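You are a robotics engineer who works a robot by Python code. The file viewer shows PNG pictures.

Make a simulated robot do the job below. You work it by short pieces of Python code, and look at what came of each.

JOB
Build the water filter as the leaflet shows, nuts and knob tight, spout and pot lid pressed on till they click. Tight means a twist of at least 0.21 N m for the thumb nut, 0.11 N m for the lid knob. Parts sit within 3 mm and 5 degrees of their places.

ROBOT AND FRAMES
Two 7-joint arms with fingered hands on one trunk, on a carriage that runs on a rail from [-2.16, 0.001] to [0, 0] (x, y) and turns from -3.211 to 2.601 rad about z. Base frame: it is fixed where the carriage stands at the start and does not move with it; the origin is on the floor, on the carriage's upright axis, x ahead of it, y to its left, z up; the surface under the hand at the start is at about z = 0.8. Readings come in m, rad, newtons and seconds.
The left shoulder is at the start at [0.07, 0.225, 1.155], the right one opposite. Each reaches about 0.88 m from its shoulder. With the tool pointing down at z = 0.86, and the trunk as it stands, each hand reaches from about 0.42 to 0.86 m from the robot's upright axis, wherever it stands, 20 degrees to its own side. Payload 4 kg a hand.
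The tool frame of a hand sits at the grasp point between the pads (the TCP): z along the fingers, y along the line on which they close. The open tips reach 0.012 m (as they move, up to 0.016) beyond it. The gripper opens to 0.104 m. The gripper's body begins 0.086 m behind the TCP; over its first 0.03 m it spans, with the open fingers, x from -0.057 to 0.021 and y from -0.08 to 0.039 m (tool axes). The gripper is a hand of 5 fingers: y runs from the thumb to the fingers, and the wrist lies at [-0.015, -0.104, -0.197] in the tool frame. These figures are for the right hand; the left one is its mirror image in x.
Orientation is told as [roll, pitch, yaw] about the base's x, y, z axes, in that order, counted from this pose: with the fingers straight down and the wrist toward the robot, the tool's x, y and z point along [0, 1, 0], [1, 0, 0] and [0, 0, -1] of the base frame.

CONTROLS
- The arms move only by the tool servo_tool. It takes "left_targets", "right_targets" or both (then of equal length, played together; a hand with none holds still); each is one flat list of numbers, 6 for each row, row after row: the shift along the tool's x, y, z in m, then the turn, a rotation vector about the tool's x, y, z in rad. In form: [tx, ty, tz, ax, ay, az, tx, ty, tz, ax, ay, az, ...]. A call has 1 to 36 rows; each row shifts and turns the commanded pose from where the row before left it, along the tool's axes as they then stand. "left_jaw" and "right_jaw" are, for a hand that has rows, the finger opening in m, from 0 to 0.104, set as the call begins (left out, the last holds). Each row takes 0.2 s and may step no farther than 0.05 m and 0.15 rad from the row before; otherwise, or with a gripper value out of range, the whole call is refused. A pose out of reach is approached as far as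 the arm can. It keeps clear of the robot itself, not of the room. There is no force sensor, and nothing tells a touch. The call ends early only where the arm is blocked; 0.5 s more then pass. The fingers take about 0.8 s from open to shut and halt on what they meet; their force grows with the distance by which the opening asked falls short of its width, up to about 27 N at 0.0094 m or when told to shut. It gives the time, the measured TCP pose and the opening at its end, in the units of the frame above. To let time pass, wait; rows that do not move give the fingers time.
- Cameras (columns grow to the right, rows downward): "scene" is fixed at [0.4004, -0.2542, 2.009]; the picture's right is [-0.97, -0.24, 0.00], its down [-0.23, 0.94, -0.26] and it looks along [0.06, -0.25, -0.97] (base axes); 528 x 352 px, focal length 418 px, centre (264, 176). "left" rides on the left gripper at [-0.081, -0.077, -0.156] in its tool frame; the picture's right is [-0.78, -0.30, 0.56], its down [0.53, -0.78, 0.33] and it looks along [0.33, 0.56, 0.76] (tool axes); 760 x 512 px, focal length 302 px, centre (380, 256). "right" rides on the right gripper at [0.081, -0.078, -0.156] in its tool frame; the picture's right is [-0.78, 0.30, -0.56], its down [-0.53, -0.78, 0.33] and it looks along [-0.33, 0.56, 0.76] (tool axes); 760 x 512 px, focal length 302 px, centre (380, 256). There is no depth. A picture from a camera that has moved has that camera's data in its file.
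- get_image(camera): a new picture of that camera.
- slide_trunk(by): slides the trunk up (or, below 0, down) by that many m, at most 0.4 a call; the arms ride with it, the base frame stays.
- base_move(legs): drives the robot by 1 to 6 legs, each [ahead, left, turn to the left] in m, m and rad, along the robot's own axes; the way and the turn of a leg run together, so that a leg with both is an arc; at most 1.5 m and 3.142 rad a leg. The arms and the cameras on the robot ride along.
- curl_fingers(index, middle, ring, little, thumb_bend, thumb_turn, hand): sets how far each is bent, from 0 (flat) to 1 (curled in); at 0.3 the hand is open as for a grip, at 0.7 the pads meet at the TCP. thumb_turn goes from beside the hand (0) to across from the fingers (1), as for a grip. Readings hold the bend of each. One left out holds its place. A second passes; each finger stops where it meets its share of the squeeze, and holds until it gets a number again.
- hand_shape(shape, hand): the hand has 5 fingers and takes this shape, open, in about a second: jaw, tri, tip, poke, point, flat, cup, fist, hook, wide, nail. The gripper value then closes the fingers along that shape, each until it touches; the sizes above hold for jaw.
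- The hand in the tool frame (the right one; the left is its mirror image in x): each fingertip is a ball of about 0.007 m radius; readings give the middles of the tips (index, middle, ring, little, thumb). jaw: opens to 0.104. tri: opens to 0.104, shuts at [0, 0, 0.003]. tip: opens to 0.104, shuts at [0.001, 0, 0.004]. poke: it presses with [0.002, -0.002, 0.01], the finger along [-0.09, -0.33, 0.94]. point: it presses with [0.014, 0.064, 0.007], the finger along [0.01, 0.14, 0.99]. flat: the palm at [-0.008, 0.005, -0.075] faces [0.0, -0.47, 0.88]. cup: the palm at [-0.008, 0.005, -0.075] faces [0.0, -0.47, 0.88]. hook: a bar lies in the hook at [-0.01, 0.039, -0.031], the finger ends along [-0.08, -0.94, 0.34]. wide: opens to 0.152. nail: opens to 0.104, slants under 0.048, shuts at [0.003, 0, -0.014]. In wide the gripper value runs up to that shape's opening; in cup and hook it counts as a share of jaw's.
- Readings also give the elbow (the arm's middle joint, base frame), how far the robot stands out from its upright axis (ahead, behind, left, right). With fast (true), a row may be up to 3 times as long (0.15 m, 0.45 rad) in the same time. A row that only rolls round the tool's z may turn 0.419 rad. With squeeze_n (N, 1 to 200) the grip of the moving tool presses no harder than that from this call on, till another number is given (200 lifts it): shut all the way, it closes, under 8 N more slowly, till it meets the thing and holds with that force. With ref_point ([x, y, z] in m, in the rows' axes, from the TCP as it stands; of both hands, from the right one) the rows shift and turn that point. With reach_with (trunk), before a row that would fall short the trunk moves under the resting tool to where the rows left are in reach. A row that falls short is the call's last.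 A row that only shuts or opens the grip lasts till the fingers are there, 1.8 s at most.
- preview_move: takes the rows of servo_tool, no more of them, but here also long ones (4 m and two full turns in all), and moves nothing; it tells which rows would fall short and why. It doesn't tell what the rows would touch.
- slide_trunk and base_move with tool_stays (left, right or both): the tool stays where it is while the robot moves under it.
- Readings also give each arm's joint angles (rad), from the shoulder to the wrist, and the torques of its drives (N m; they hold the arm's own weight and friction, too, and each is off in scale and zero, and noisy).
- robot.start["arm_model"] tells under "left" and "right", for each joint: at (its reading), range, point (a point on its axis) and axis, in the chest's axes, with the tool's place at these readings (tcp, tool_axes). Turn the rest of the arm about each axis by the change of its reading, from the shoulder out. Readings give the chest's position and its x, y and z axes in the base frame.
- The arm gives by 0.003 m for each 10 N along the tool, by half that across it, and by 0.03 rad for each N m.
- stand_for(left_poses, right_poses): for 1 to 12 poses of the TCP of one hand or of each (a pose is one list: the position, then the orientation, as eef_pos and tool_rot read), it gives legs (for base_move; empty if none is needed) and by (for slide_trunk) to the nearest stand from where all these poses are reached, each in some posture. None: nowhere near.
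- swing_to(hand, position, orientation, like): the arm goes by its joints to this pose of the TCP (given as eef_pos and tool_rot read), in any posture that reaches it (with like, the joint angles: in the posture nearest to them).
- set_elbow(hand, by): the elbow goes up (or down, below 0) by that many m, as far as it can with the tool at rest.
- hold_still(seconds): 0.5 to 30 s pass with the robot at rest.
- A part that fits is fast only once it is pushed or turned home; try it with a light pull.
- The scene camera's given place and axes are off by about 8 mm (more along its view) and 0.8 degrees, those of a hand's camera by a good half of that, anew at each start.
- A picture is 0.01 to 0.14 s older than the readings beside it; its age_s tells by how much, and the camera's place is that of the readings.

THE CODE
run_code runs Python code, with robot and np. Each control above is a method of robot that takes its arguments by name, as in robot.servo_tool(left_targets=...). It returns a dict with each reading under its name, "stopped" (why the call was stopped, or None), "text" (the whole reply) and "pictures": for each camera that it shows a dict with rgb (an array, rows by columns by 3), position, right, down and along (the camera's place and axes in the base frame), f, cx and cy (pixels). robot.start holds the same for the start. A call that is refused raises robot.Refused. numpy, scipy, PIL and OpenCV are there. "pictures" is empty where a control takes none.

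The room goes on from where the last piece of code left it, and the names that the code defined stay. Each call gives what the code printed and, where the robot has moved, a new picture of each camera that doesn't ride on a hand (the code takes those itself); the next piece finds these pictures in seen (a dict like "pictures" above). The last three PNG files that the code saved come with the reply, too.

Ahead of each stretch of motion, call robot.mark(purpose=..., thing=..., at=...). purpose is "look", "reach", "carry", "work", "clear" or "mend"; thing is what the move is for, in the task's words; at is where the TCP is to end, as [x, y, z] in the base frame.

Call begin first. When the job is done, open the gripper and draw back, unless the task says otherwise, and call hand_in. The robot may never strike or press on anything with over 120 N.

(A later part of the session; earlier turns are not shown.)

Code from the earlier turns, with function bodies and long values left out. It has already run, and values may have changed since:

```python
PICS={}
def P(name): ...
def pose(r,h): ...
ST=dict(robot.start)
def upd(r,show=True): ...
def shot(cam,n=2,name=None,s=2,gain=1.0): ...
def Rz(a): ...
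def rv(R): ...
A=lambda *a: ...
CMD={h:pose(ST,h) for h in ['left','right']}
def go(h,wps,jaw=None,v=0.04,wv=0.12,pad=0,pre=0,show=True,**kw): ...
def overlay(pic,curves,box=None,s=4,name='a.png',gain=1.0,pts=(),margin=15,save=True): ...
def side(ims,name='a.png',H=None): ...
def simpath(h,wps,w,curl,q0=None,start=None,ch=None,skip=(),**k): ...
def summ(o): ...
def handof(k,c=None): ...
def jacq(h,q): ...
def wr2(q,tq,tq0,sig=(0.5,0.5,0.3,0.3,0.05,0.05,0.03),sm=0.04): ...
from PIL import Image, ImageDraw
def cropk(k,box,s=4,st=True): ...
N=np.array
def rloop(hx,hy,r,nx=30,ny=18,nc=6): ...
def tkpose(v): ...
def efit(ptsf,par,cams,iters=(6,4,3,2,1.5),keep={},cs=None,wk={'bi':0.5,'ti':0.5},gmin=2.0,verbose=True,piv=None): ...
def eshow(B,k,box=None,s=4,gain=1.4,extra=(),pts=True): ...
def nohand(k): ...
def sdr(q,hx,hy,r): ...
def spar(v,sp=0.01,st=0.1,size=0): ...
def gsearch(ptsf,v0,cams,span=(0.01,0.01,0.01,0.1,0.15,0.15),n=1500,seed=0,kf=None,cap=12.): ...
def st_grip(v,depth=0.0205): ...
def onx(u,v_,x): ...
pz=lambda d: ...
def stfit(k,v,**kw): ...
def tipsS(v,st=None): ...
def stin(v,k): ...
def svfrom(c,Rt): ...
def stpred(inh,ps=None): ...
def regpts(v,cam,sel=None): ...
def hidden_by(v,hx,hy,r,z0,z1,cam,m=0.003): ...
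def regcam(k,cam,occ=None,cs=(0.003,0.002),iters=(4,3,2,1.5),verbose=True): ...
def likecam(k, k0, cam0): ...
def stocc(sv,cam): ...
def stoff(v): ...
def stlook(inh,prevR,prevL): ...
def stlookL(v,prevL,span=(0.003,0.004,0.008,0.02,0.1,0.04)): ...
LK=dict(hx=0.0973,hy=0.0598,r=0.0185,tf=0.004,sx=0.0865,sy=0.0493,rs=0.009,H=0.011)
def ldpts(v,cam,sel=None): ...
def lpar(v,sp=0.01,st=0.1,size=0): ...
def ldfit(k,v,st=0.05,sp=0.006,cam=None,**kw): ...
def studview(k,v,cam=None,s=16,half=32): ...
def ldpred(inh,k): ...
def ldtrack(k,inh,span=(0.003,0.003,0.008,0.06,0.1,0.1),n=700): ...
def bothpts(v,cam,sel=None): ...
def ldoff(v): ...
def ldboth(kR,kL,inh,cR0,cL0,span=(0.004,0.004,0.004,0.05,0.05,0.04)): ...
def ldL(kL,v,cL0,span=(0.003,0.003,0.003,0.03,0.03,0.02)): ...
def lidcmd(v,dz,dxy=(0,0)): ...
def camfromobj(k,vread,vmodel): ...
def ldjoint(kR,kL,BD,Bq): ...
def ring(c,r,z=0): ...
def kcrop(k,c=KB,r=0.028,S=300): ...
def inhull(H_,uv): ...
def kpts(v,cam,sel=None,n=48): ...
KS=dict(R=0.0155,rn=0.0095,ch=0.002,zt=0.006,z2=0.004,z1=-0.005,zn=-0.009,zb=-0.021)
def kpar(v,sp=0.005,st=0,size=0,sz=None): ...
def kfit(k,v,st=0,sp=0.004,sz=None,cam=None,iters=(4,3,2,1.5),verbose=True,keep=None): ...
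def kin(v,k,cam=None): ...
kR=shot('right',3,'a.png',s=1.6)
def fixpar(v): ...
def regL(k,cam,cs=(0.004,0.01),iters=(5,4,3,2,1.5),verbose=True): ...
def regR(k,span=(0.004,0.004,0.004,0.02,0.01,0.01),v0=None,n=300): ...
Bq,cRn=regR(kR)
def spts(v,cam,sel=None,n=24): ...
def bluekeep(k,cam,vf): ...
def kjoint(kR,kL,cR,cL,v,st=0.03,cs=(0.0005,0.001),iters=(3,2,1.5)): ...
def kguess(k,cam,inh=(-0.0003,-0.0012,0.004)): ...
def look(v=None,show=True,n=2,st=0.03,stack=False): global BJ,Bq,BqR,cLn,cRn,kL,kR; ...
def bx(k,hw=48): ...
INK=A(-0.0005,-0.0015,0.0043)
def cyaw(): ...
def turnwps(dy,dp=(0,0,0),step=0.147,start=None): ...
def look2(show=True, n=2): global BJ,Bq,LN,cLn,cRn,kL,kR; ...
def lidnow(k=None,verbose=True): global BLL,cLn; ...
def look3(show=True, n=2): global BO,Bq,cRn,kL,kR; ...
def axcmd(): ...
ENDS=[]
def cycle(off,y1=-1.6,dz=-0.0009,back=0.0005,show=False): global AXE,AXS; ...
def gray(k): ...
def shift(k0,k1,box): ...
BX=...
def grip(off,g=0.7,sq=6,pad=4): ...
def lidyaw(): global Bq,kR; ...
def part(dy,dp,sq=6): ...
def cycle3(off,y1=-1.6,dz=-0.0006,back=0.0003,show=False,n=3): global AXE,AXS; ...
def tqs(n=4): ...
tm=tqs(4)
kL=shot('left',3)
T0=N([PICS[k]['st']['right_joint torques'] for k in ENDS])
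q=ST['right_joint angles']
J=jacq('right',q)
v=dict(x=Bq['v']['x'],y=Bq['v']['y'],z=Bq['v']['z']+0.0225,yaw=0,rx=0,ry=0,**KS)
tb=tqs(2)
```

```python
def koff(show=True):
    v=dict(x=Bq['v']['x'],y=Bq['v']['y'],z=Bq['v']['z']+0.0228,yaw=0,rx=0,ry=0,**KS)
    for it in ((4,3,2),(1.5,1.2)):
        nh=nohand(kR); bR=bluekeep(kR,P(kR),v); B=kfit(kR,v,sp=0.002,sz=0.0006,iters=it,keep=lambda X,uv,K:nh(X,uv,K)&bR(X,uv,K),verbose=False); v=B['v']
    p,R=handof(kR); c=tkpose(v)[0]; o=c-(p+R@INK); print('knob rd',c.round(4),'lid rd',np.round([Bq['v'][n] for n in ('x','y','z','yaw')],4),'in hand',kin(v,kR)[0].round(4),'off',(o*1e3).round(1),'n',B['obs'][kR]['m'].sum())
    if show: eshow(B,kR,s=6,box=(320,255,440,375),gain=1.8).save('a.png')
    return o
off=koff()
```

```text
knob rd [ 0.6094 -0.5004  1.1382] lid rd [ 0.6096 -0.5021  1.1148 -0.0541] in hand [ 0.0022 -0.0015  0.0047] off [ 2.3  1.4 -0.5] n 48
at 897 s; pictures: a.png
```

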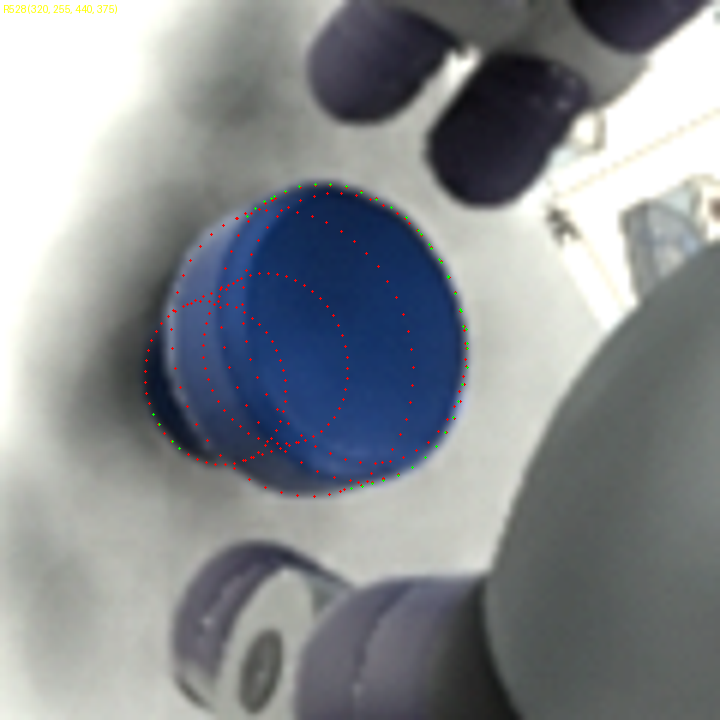

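```python
p0,R0=CMD['right']
go('right',[(p0+A(0.0022,0.0013,-0.0003),R0,0.0014)],jaw=0.0,squeeze_n=6,pad=3,show=False)
go('right',[CMD['right']],jaw=0.0,squeeze_n=18,pad=1)
print([ST['right_fingertips'][i] for i in (0,1,4)])
tg=tqs(2); print(wr2(ST['right_joint angles'],tg,tb))
lidyaw(); off=koff(); kL=shot('left',2)
print(' '.join(f'{n}{shift("L485",kL,b)}' for n,b in BX.items()))
```

```text
right t 899.7 pos [ 0.6104 -0.5018  1.1435] err mm [ 2.3 -5.5 -5.4] rot err [-0.01   0.002 -0.015] w 0.0213 
  q [1.653, 0.531, -1.194, 1.089, 0.77, -1.71, 1.086] el [0.2517, -0.4716, 1.2138] chest z 1.182 
  tq [20.11, 0.57, 4.56, 1.72, -0.66, 0.55, 0.06]
[[0.0095, 0.0164, 0.0041], [-0.0075, 0.0184, 0.0049], [0.0005, -0.0203, 0.0026]]
tq mean [19.73  0.84  4.72  1.92 -0.64  0.55 -0.02] sd [0.14 0.04 0.02 0.03 0.   0.01 0.01]
(array([ 0.2 , -0.47, -0.39,  0.01, -0.01,  0.11]), array([0.37, 0.37, 0.58, 0.04, 0.04, 0.04]))
pic R530
[785, 784, 784, 784] [-0.0006  0.      0.0001  0.0149 -0.0077 -0.0077]
knob rd [ 0.6076 -0.5027  1.1367] lid rd [ 0.6093 -0.5029  1.1137 -0.0502] in hand [-0.0027 -0.0008  0.0074] off [-1.5 -1.9 -3. ] n 21
pic L531
leaf(-0.2, 0.1) table(-0.4, 0.2) base(-0.3, 0.5) ltank(0.3, 0.7) plate(-0.2, 0.6) cap(-0.0, 0.8) strn(1.7, 0.2) lidR(0.4, -0.3) lidL(0.9, 0.2)
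at 901 s; pictures: scene, a.png
```

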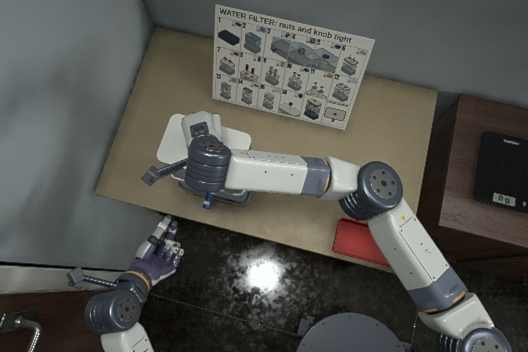

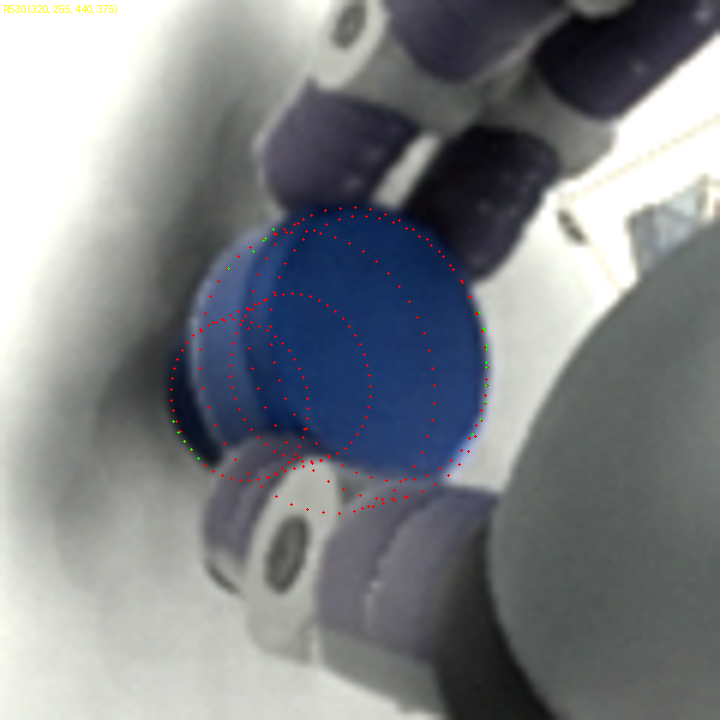

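```python
def tpart(dy,dp,sq=18,ns=2):
    r=go('right',turnwps(dy,dp=dp,step=0.075),squeeze_n=sq,show=False); assert not r['stopped']
    t0=N(ST['right_joint torques']); t=(tqs(ns)*ns+t0)/(ns+1)
    p,R=pose(ST,'right'); re=rv(R@CMD['right'][1].T); global kL
    kL=shot('left',1); lidyaw()
    print('yaw %.2f'%cyaw(),'rot',re.round(3),'w',ST['right_gripper_width'],'tips x',[ST['right_fingertips'][i][0] for i in (0,1,4)],'lid rd',np.round([Bq['v'][n] for n in ('x','y','z','yaw')],4),'q6',ST['right_joint angles'][5])
    print('  ',' '.join(f'{n}{shift("L485",kL,b)}' for n,b in BX.items())); return t
def gtq(q,q0,t0):
    return t0
t1=tpart(-0.15,(-0.0015,-0.0003,-0.0003)); print(wr2(ST['right_joint angles'],t1,(tg+tb)/2))
side([cropk(kL,(370,180,600,420),s=3,st=False),cropk(kR,(320,255,440,375),s=6)],'a.png')
```

```text
tq mean [19.86  2.05  4.3   1.2  -0.91  0.06  0.08] sd [0.01 0.1  0.06 0.02 0.02 0.05 0.02]
pic L532
pic R533
[798, 796, 795, 792] [-0.0012 -0.0001 -0.0024 -0.0057 -0.0067 -0.0037]
yaw -1.15 rot [-0.001 -0.001 -0.004] w 0.0204 tips x [0.0097, -0.0083, 0.0] lid rd [ 0.607  -0.503   1.1126 -0.0531] q6 -1.775
   leaf(-0.4, 0.3) table(-0.5, 0.3) base(-0.2, 0.5) ltank(0.4, 0.9) plate(-0.1, 0.8) cap(-0.0, 1.0) strn(0.9, 1.0) lidR(-0.7, 0.9) lidL(0.1, 0.6)
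(array([-1.5 , -1.44, -0.49, -0.  ,  0.  , -0.16]), array([0.35, 0.38, 0.58, 0.04, 0.04, 0.04]))
at 902 s; pictures: scene, a.png
```

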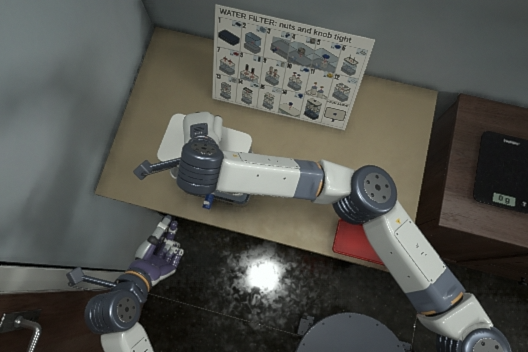

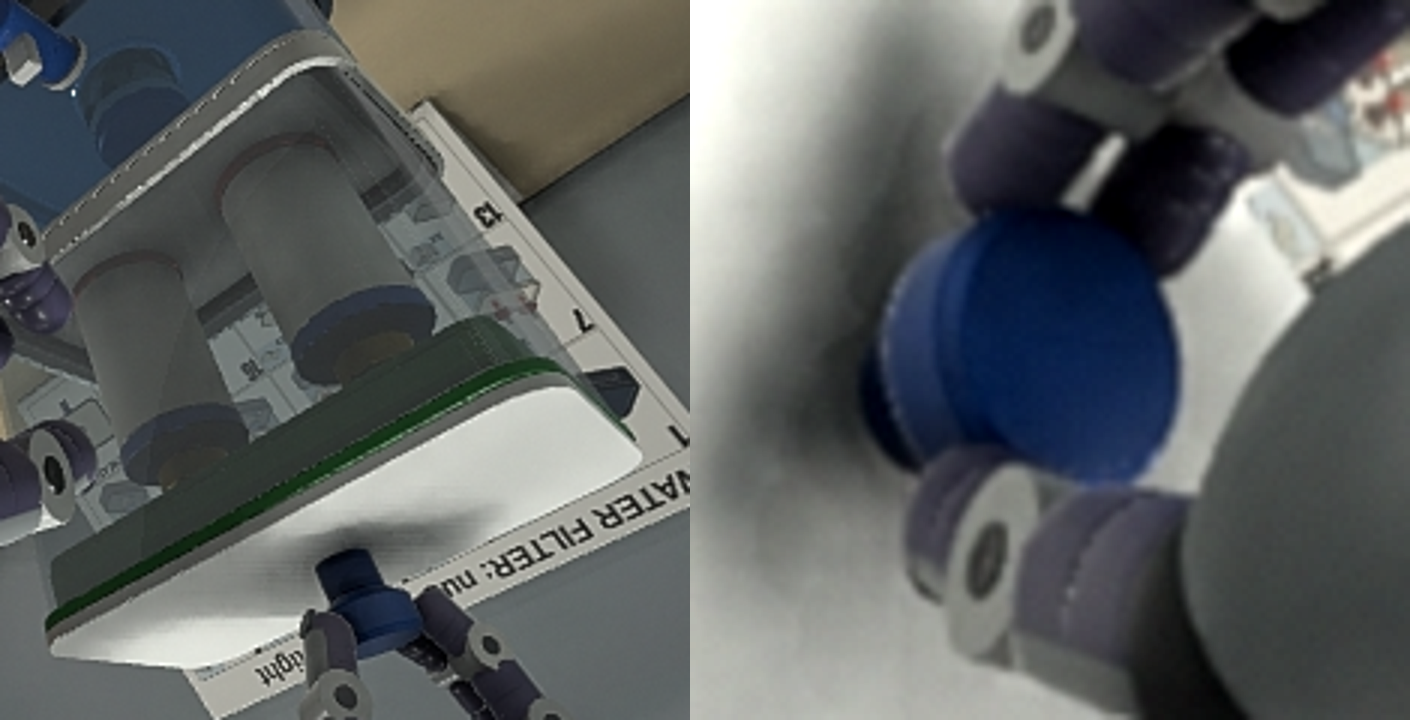

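```python
t2=tpart(-0.15,(-0.0003,0.0003,0)); print(wr2(ST['right_joint angles'],t2,(tg+tb)/2))
side([cropk(kL,(370,180,600,420),s=3,st=False),cropk(kR,(320,255,440,375),s=6)],'a.png')
```

```text
tq mean [18.92  1.12  3.44  1.62 -0.45 -0.26  0.09] sd [0.09 0.06 0.06 0.   0.01 0.02 0.01]
pic L534
pic R535
[1005, 1005, 1005, 1005] [ 0.0018  0.0005  0.0031 -0.0023  0.0098  0.0081]
yaw -1.30 rot [-0.002 -0.001 -0.003] w 0.0207 tips x [0.0091, -0.0089, -0.0002] lid rd [ 0.6083 -0.5029  1.1149 -0.0559] q6 -1.838
   leaf(-0.4, 0.3) table(-0.4, 0.3) base(-0.2, 0.4) ltank(0.6, 1.0) plate(-0.2, 0.8) cap(-0.0, 1.0) strn(0.8, 1.0) lidR(-0.7, 1.0) lidL(0.4, 0.5)
(array([-2.55,  0.3 , -1.78, -0.02,  0.  , -0.27]), array([0.33, 0.39, 0.58, 0.04, 0.04, 0.04]))
at 904 s; pictures: scene, a.png
```

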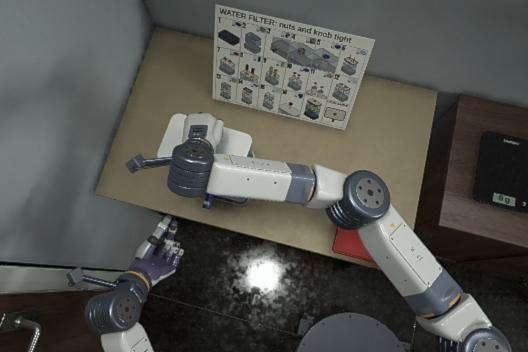

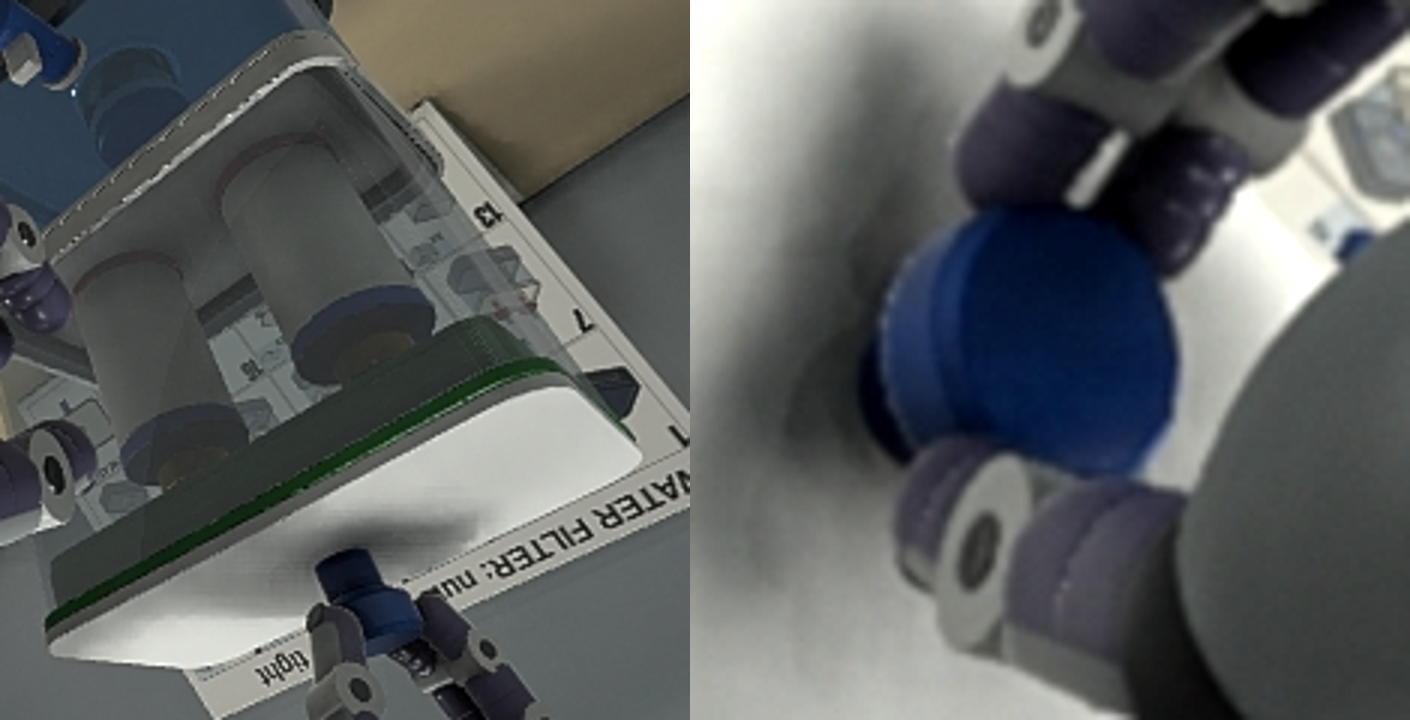

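```python
TA=(N(PICS['R496']['st']['right_joint torques'])+N(PICS['L524']['st']['right_joint torques']))/2; TBm=T0.mean(0)
def base_t(y): s=(y+0.9)/(-0.7); return TA+(TBm-TA)*s
sg=(0.9,0.55,0.4,0.35,0.25,0.2,0.05)
for y,t,k in ((-1.15,t1,'L532'),(-1.3,t2,'L534')): print(y,wr2(PICS[k]['st']['right_joint angles'],t,base_t(y),sig=sg))
t3=tpart(-0.15,(-0.0003,0.0001,0)); print(wr2(ST['right_joint angles'],t3,base_t(cyaw()),sig=sg))
side([cropk(kL,(370,180,600,420),s=3,st=False),cropk(kR,(320,255,440,375),s=6)],'a.png')
```

```text
-1.15 (array([ 0.47, -1.39,  0.04,  0.01,  0.  , -0.11]), array([0.93, 0.72, 0.99, 0.04, 0.04, 0.07]))
-1.3 (array([-0.16,  0.28, -1.34,  0.  , -0.  , -0.2 ]), array([0.9 , 0.73, 1.03, 0.04, 0.04, 0.07]))
tq mean [19.81  1.58  3.24  1.86 -0.64 -0.37  0.2 ] sd [0.25 0.07 0.12 0.05 0.05 0.01 0.02]
pic L536
pic R537
[779, 779, 779, 779] [ 0.0005 -0.0003 -0.0009  0.0004 -0.0023 -0.0073]
yaw -1.45 rot [-0.002 -0.     0.001] w 0.0202 tips x [0.0098, -0.0089, -0.0018] lid rd [ 0.6082 -0.5028  1.114  -0.0559] q6 -1.892
   leaf(-0.4, 0.4) table(-0.4, 0.4) base(-0.5, 0.6) ltank(3.0, 3.8) plate(-0.3, 1.1) cap(-0.1, 1.2) strn(0.6, 1.4) lidR(-1.0, 1.4) lidL(0.1, 0.7)
(array([-0.3 , -0.08, -0.41,  0.01, -0.  , -0.28]), array([0.86, 0.74, 1.06, 0.04, 0.04, 0.07]))
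at 906 s; pictures: scene, a.png
```

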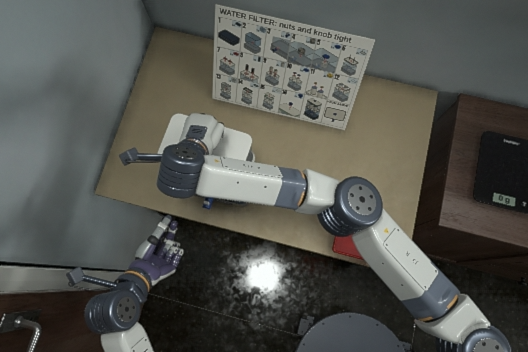

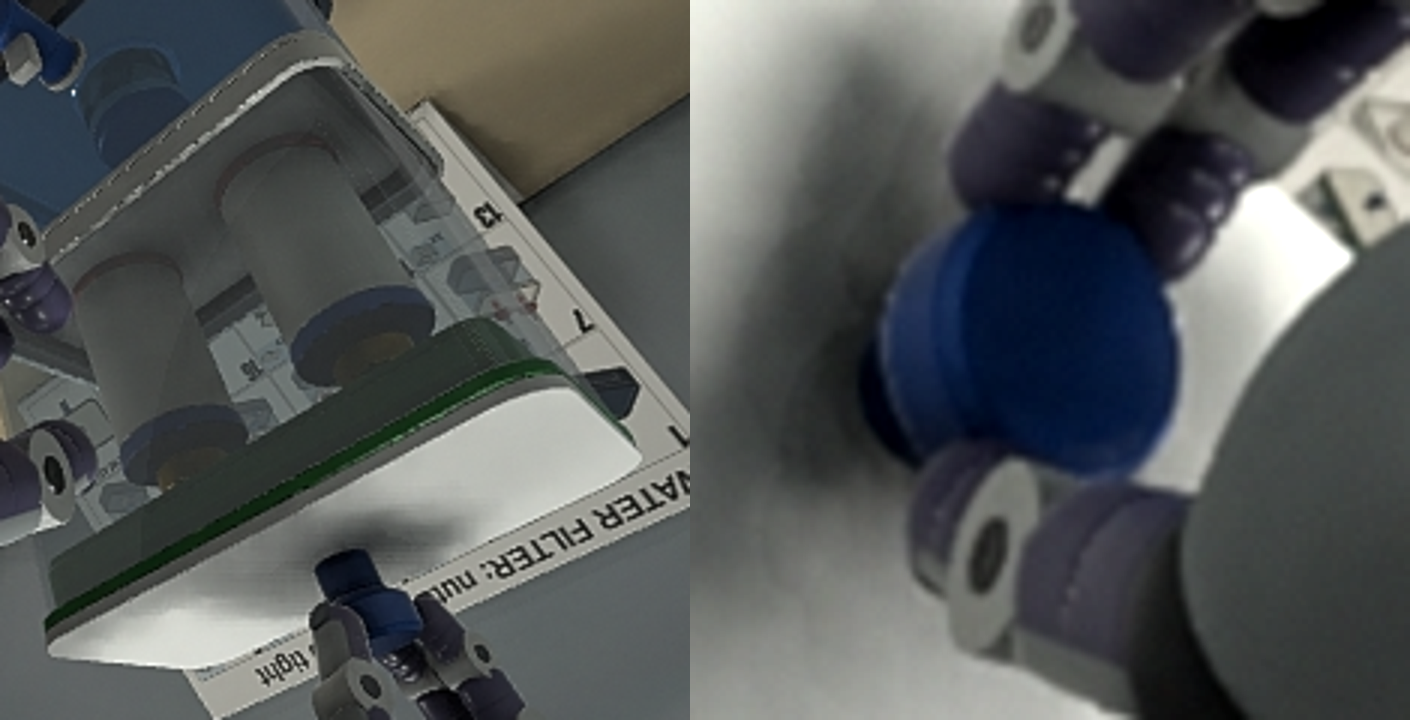

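```python
def bspts(v,cam,sel=None):
    c,R=tkpose(v); cp=R.T@(N(cam['position'])-c); X=[];T=[];K=[]; new=sel is None; sel={} if new else sel
    o,t=rloop(v['hx'],v['hy'],v['r'],26,16,8); nrm=np.c_[t[:,1],-t[:,0]]
    for nm,z in (('b',0),('t',v['H'])):
        p=np.c_[o,np.full(len(o),z)]; f_=((cp[:2]-o)*nrm).sum(1)/np.linalg.norm(cp-p,axis=1)
        if new: sel[nm]=f_>0.02
        X.append(p); T.append(np.c_[t,np.zeros(len(o))]); K+= [nm if q else 'x' for q in sel[nm]]
    # silhouette uprights
    if new:
        f_=((cp[:2]-o)*nrm).sum(1); sel['i']=[i for i in range(len(o)) if f_[i]*f_[i-1]<0]
    for i in sel['i']:
        cc=np.sign(o[i])*(N([v['hx'],v['hy']])-v['r']); d=cp[:2]-cc; a0=np.arctan2(d[1],d[0]); da=np.arccos(v['r']/np.linalg.norm(d))
        es=[N([np.cos(a0+s*da),np.sin(a0+s*da)]) for s in(1,-1)]; e=max(es,key=lambda e:e@nrm[i]); z=np.linspace(0.1,0.9,10)*v['H']
        X.append(np.c_[np.tile(cc+v['r']*e,(10,1)),z]); T.append(np.tile([0,0,1.],(10,1))); K+=['v']*10
    return np.vstack(X)@R.T+c,np.vstack(T)@R.T,N(K),sel
kL=shot('left',3)
ks=['R479','R481','L485','L477',kL]
bp=dict(x=(0.6083,0.004),y=(-0.5025,0.004),z=(0.802,0.002),yaw=(0,0.05),rx=(0,0),ry=(0,0),hx=(0.103,0.002),hy=(0.0655,0.002),r=(0.025,0.003),H=(0.057,0.003))
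BB=efit(bspts,bp,{k:P(k) for k in ks},keep={k:nohand(k) for k in ks},cs={k:(0.0012,0.003) for k in ks},iters=(4,3,2,1.5,1.5),wk={'t':0.6},gmin=2.5)
side([eshow(BB,k,s=4,gain=1.8) for k in ('R479','L485',kL)],'a.png')
```

```text
pic L538
x=0.6091(0.6) y=-0.5034(0.7) z=0.8021(0.9) yaw=-0.0023(2.1) hx=0.1019(0.3) hy=0.0656(0.3) r=0.0235(0.5) H=0.0551(0.3)
{'R479': (73, 0.15), 'R481': (69, 0.12), 'L485': (118, 0.15), 'L477': (106, 0.1), 'L538': (114, 0.16)}
R479 [-0.0002  0.0001  0.0002  0.0006  0.0011 -0.0015]
R481 [ 0.0004 -0.0005 -0.0003  0.0005 -0.0003 -0.0009]
L485 [ 0.     -0.0001 -0.0003 -0.0003  0.      0.0004]
L477 [-0.0005  0.0002  0.0002  0.0003 -0.0001  0.0006]
L538 [ 0.0002  0.0004  0.0001 -0.0002  0.0009  0.0014]
at 906 s; pictures: a.png
```

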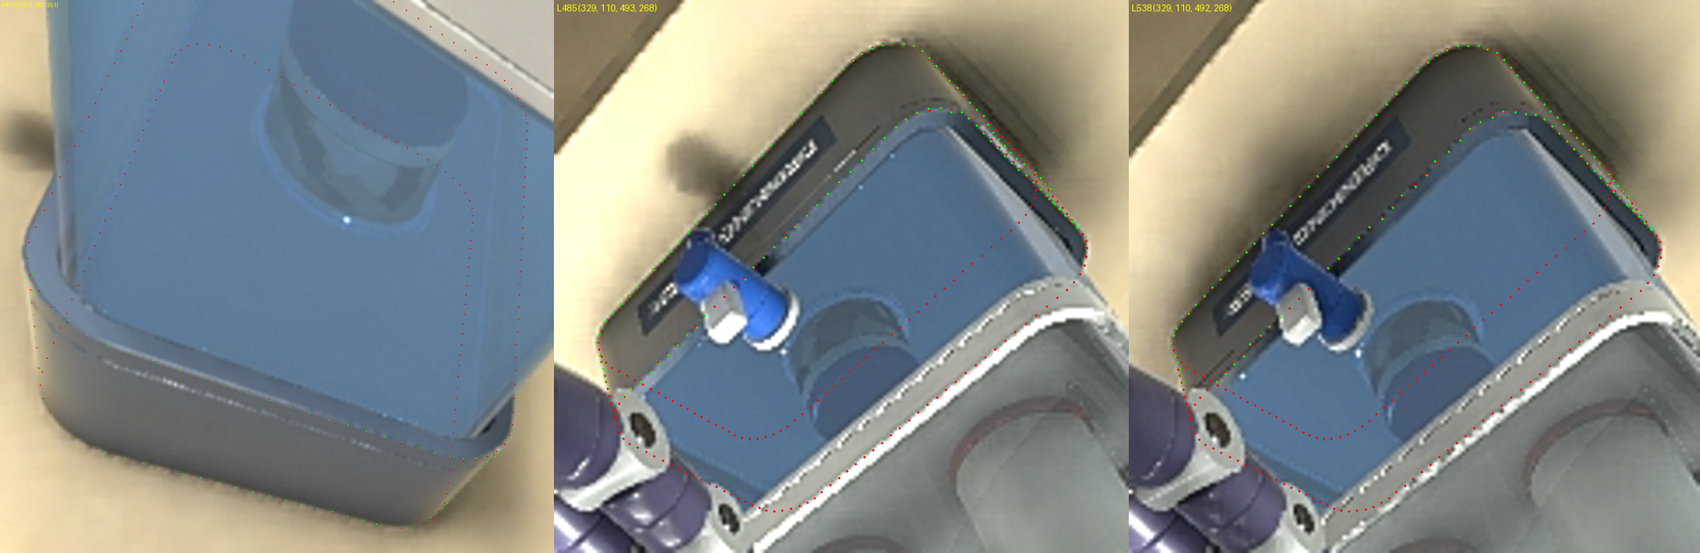

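```python
robot.mark(purpose='clear',thing='lid knob',at=[0.585,-0.505,1.205])
p0,R0=CMD['right']
go('right',[CMD['right']],jaw=0.05,squeeze_n=18,pad=1,show=False)
t4=N(ST['right_joint torques']); print('after opening',t4,wr2(ST['right_joint angles'],t3,t4,sig=sg))
wr=[(p0+A(0,0,0.012),R0,0.006),(p0+A(-0.004,-0.001,0.035),Rz(0.1)@R0,0.015),(p0+A(-0.02,-0.004,0.06),Rz(0.45)@R0,0.015,0.12)]
o=simpath('right',wr,0.05,2,skip=('knob','stud')); summ(o); print(N([t[2][5] for t in o]).round(2))
r=go('right',wr,jaw=0.05)
kR=shot('right',3,'a.png',s=1.6); kL=shot('left',3,'b.png',s=1.6)
```

```text
after opening [20.94  0.19  3.57  2.16 -0.7   0.26  0.04] (array([-2.09, -0.16, -1.37,  0.  , -0.  , -0.28]), array([0.86, 0.74, 1.06, 0.04, 0.04, 0.07]))
n 7 min clear (31, 'thumb', 'lid') maxerr 0.0001 max dq 0.09 q4max 1.1 end q [ 1.86  0.57 -1.37  1.1   0.97 -1.73  1.08] el [ 0.23 -0.48  1.27] min el z 1.235
[-1.9  -1.9  -1.88 -1.86 -1.82 -1.78 -1.73]
right t 909.6 pos [ 0.5876 -0.5056  1.2034] err mm [ 2.1 -5.  -5.2] rot err [-0.008  0.001 -0.011] w 0.0501 
  q [1.721, 0.546, -1.134, 1.105, 0.771, -1.805, 1.021] el [0.2407, -0.4743, 1.2409] chest z 1.1879 
  tq [19.54, -0.38, 4.47, 1.74, -0.61, 0.49, 0.08]
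pic R539
pic L540
at 910 s; pictures: scene, a.png, b.png
```

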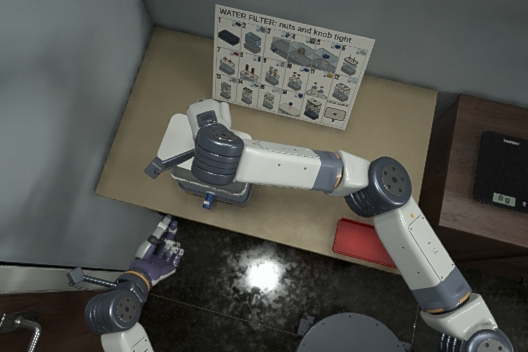

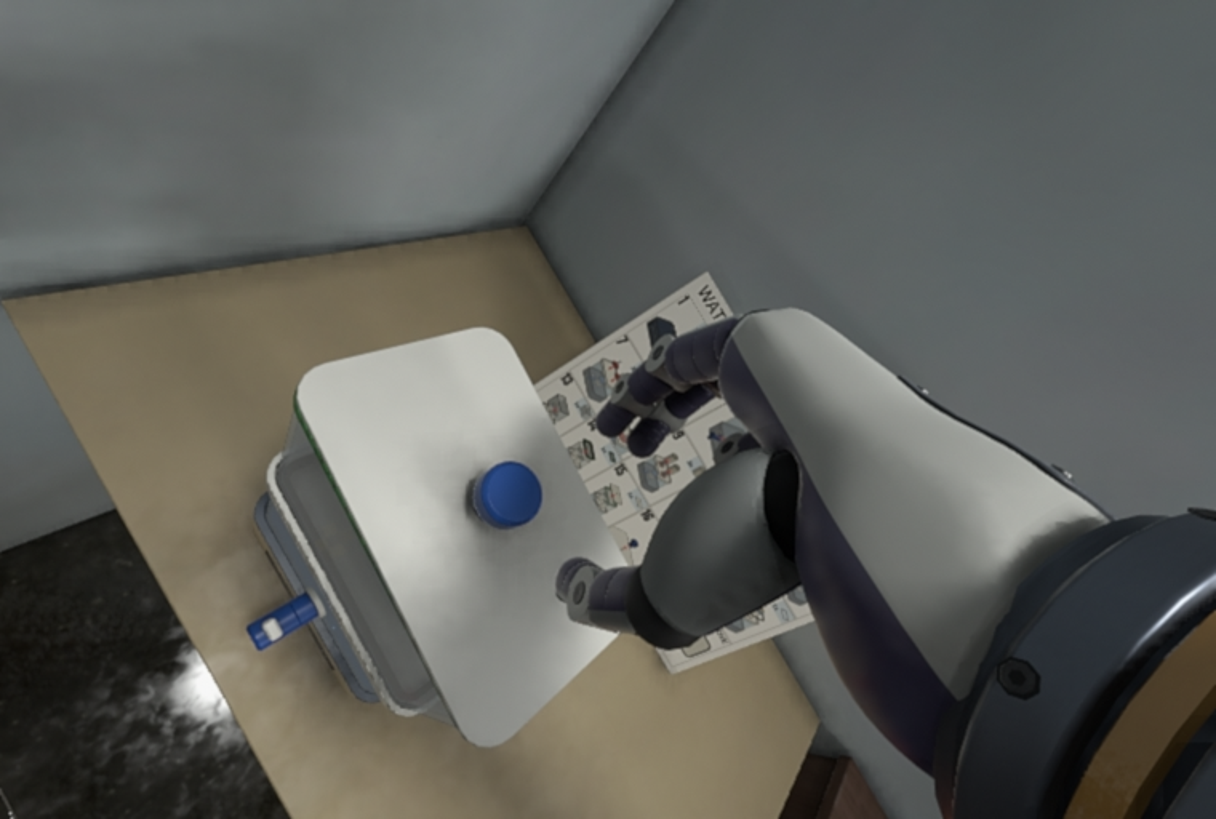

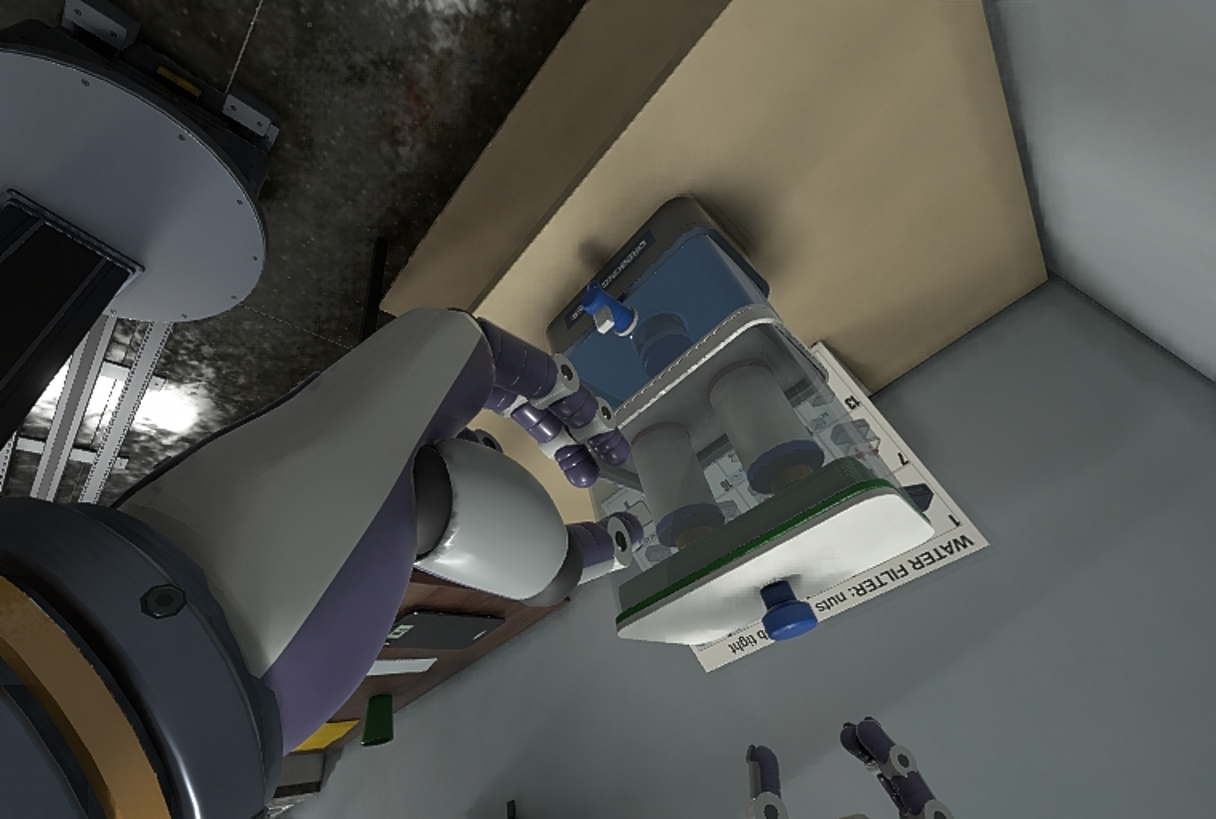

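```python
v1=gsearch(ldpts,Bq['v'],{kR:P(kR)},span=(0.003,0.003,0.003,0.03,0.01,0.01),n=200); Bq=ldfit(kR,v1,iters=(3,2,1.5),st=0.02)
kf={kR:nohand(kR),kL:(lambda X,uv,K,a=nohand(kL): (a(X,uv,K)|(K=='fb'))&(K!='bo'))}
BF=efit(ldpts,lpar(Bq['v'],sp=0.005,st=0.05),{kR:P(kR),kL:P(kL)},keep=kf,cs={kR:(0.001,0.003),kL:(0.001,0.003)},gmin=4,wk={},iters=(4,3,2,1.5))
v=dict(x=BF['v']['x'],y=BF['v']['y'],z=BF['v']['z']+0.0228,yaw=0,rx=0,ry=0,**KS)
BKf=efit(kpts,kpar(v,sp=0.003,st=0.05),BF['C'],iters=(3,2,1.5),wk={},gmin=3)
c,R=tkpose(BKf['v']); cl,Rl=tkpose(BF['v']); print('knob base vs lid mm',(Rl.T@(c+R[:,2]*KS['zb']-cl)*1e3).round(2))
print(' '.join(f'{n}{shift("L485",kL,b)}' for n,b in BX.items()))
im=cropk(kL,(335,110,610,420),s=4.5,st=False); im=Image.fromarray(np.clip(N(im)*1.25,0,255).astype(np.uint8)).rotate(205,expand=True,resample=Image.BICUBIC); w,h=im.size; im.crop((w//2-600,h//2-750,w//2+600,h//2+750)).resize((960,1200)).save('a.png')
side([eshow(BKf,kL,s=14,gain=1.2),eshow(BKf,kR,s=10,gain=1.2)],'b.png',H=600)
```

```text
[1097, 1097, 1096, 1096] [-0.0006  0.0004  0.0002  0.0049  0.0108  0.0005]
x=0.6076(0.2) y=-0.5023(0.1) z=1.1153(0.2) yaw=-0.0545(2.2) rx=0.0098(3.4) ry=-0.0076(5.8)
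{'R539': (96, 0.1)}
x=0.6078(0.7) y=-0.5013(0.8) z=1.1154(0.7) yaw=-0.0579(3.2) rx=0.0011(2.7) ry=-0.0005(3.1)
{'R539': (96, 0.12), 'L540': (131, 0.23)}
R539 [-0.      0.0011  0.0001 -0.0027  0.0004 -0.0012]
L540 [ 0.     -0.0011 -0.0001  0.0028 -0.0004  0.0012]
x=0.6076(0.1) y=-0.5004(0.2) z=1.1382(0.1) rx=0.0133(11.6) ry=0.0139(8.9)
{'R539': (59, 0.29), 'L540': (86, 0.21)}
knob base vs lid mm [-0.57  1.08  0.99]
leaf(-0.4, 0.3) table(-0.3, 0.4) base(-0.2, 0.5) ltank(0.3, 0.7) plate(0.0, 0.9) cap(-0.0, 1.1) strn(0.7, 1.1) lidR(-0.8, 1.1) lidL(-0.1, 0.6)
at 910 s; pictures: a.png, b.png
```

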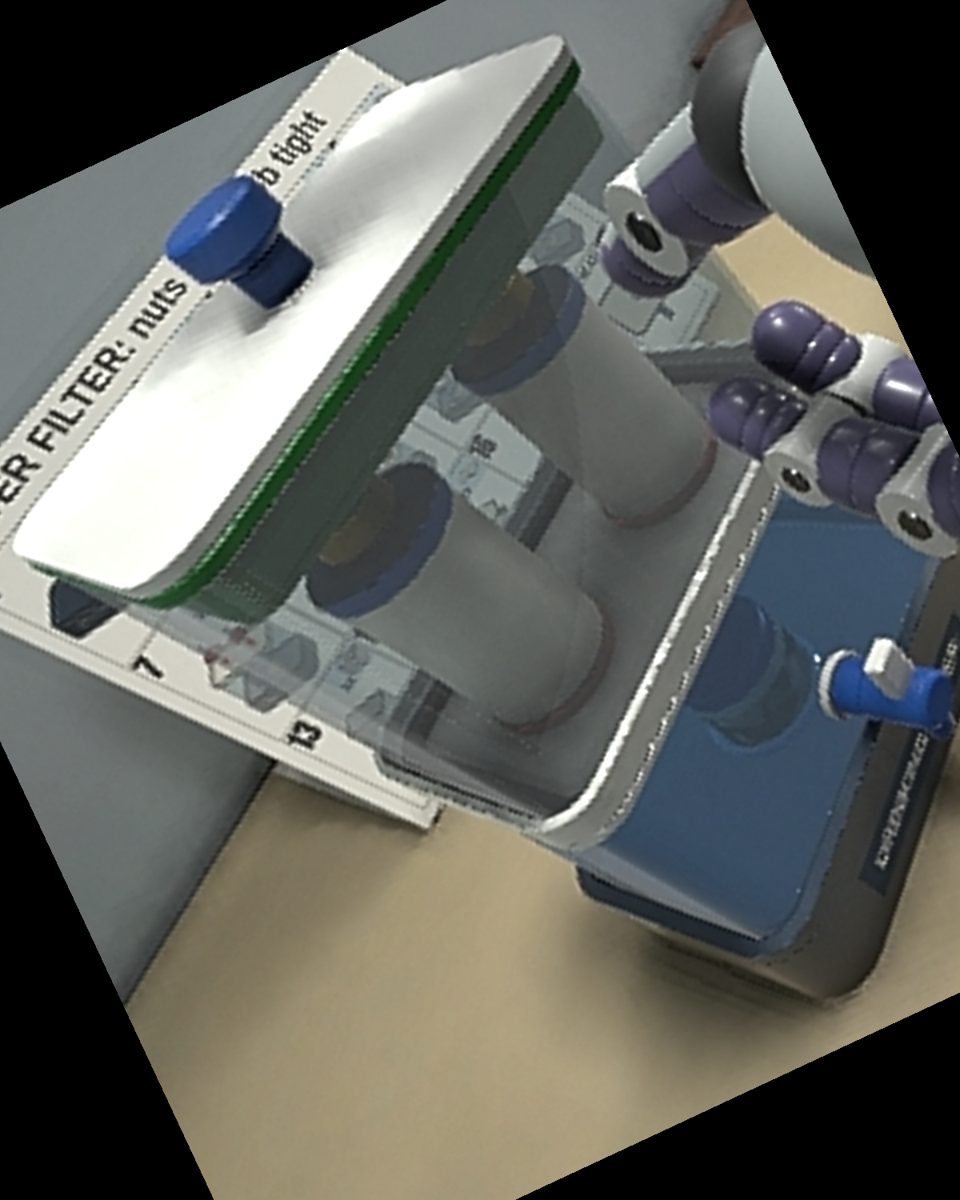

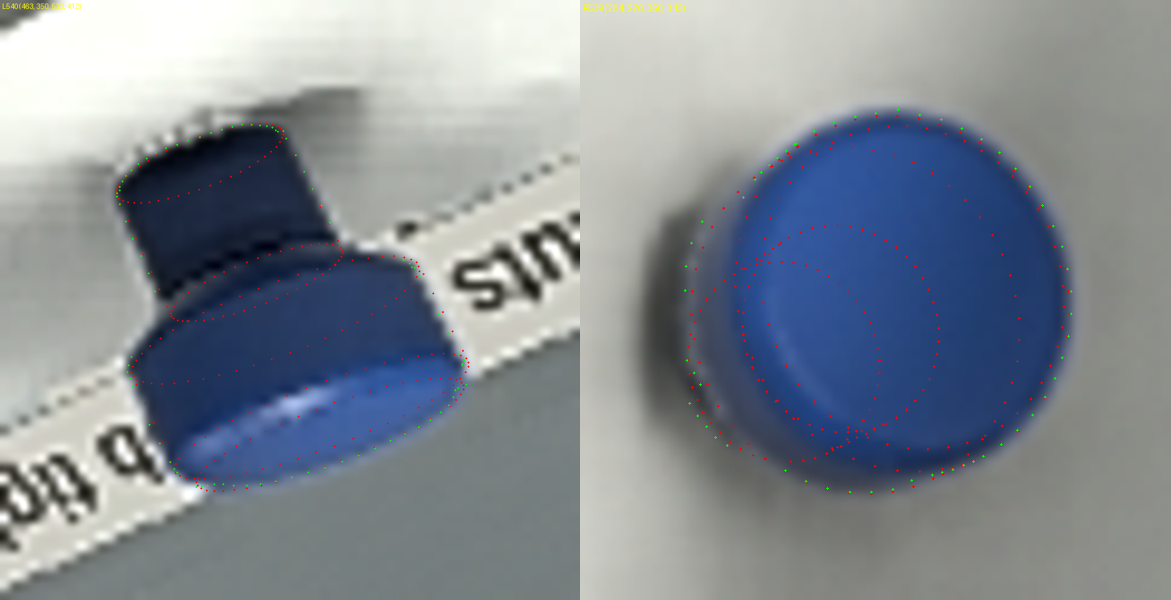

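```python
def blpts(v,cam,sel=None):
    new=sel is None
    vb=dict(x=v['x'],y=v['y'],z=v['z'],yaw=v['yaw'],rx=0,ry=0,hx=v['hx'],hy=v['hy'],r=v['r'],H=v['H'])
    vl=dict(LK); vl.update(x=v['x']+v['dx'],y=v['y']+v['dy'],z=v['z']+v['dz'],yaw=v['yaw']+v['dyaw'],rx=0,ry=0,hx=v['lx'],hy=v['ly'],r=v['lr'])
    a=bspts(vb,cam,None if new else sel['a']); b=ldpts(vl,cam,None if new else sel['b'])
    if new:
        # base points hidden by the tiers above it
        cp=N(cam['position']); vis=np.ones(len(a[0]),bool)
        for z,hx,hy,r_ in ((vl['z'],0.097,0.0594,0.018),(0.975,0.1007,0.063,0.021),(0.952,0.1007,0.063,0.021)):
            q=a[0]+(cp-a[0])*((z-a[0][:,2])/(cp[2]-a[0][:,2]))[:,None]; vis&=sdr(q-N([vl['x'],vl['y'],0]),hx,hy,r_)>0.004
        sel=dict(a=a[3],b=b[3],vis=vis)
    return np.vstack([a[0],b[0]]),np.vstack([a[1],b[1]]),np.r_[np.where(sel['vis'],a[2],'x'),np.where(b[2]=='bo','x',b[2])],sel
vb=BB['v']
def blfit(now,old,rot=0.003):
    par=dict(x=(vb['x'],0.003),y=(vb['y'],0.003),z=(vb['z'],0.001),yaw=(vb['yaw'],0.02),hx=(vb['hx'],0.0005),hy=(vb['hy'],0.0005),r=(vb['r'],0.001),H=(vb['H'],0.001),dx=(-0.001,0.004),dy=(0.001,0.004),dz=(0.3125,0.002),dyaw=(-0.054,0.02),lx=(0.097,0.0003),ly=(0.0594,0.0003),lr=(0.0182,0.0005))
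    kf={k:(lambda X,uv,K,a=nohand(k),o=k in old,L=k[0]=='L': (a(X,uv,K)|((K=='fb')&L))&~(o&np.isin(K,['fo','fb']))) for k in now+old}
    return efit(blpts,par,{k:P(k) for k in now+old},keep=kf,cs={k:(0.0015,rot) for k in now+old},iters=(4,3,2,1.5,1.5),wk={'t':0.6},gmin=2.5,piv=N([0.609,-0.502,1.1]))
BT=blfit([kL,kR,'L538'],['R479','R481','L477'])
side([eshow(BT,k,s=3,gain=1.4) for k in (kL,kR)],'a.png')
```

```text
x=0.6094(0.7) y=-0.5028(0.7) z=0.8024(0.7) yaw=-0.0022(1.8) hx=0.1017(0.3) hy=0.0656(0.3) r=0.0235(0.4) H=0.0551(0.3) dx=-0.0021(0.4) dy=0.0007(0.7) dz=0.3120(0.7) dyaw=-0.0566(2.4) lx=0.0974(0.2) ly=0.0594(0.1) lr=0.0182(0.3)
{'L540': (245, 0.16), 'R539': (171, 0.19), 'L538': (242, 0.16), 'R479': (71, 0.14), 'R481': (69, 0.11), 'L477': (105, 0.1)}
L540 [ 0.     -0.0006 -0.0007  0.003  -0.0002  0.0018]
R539 [-0.0005  0.0004 -0.     -0.0037  0.0034 -0.0024]
L538 [-0.0001 -0.0007 -0.0008  0.0032 -0.0008  0.0025]
R479 [ 0.0004  0.0003  0.0006  0.0009  0.0009 -0.0014]
R481 [ 0.0005 -0.      0.0001  0.0002 -0.0005 -0.0011]
L477 [-0.0004  0.0004  0.0002  0.0007  0.0003  0.0007]
at 910 s; pictures: a.png
```

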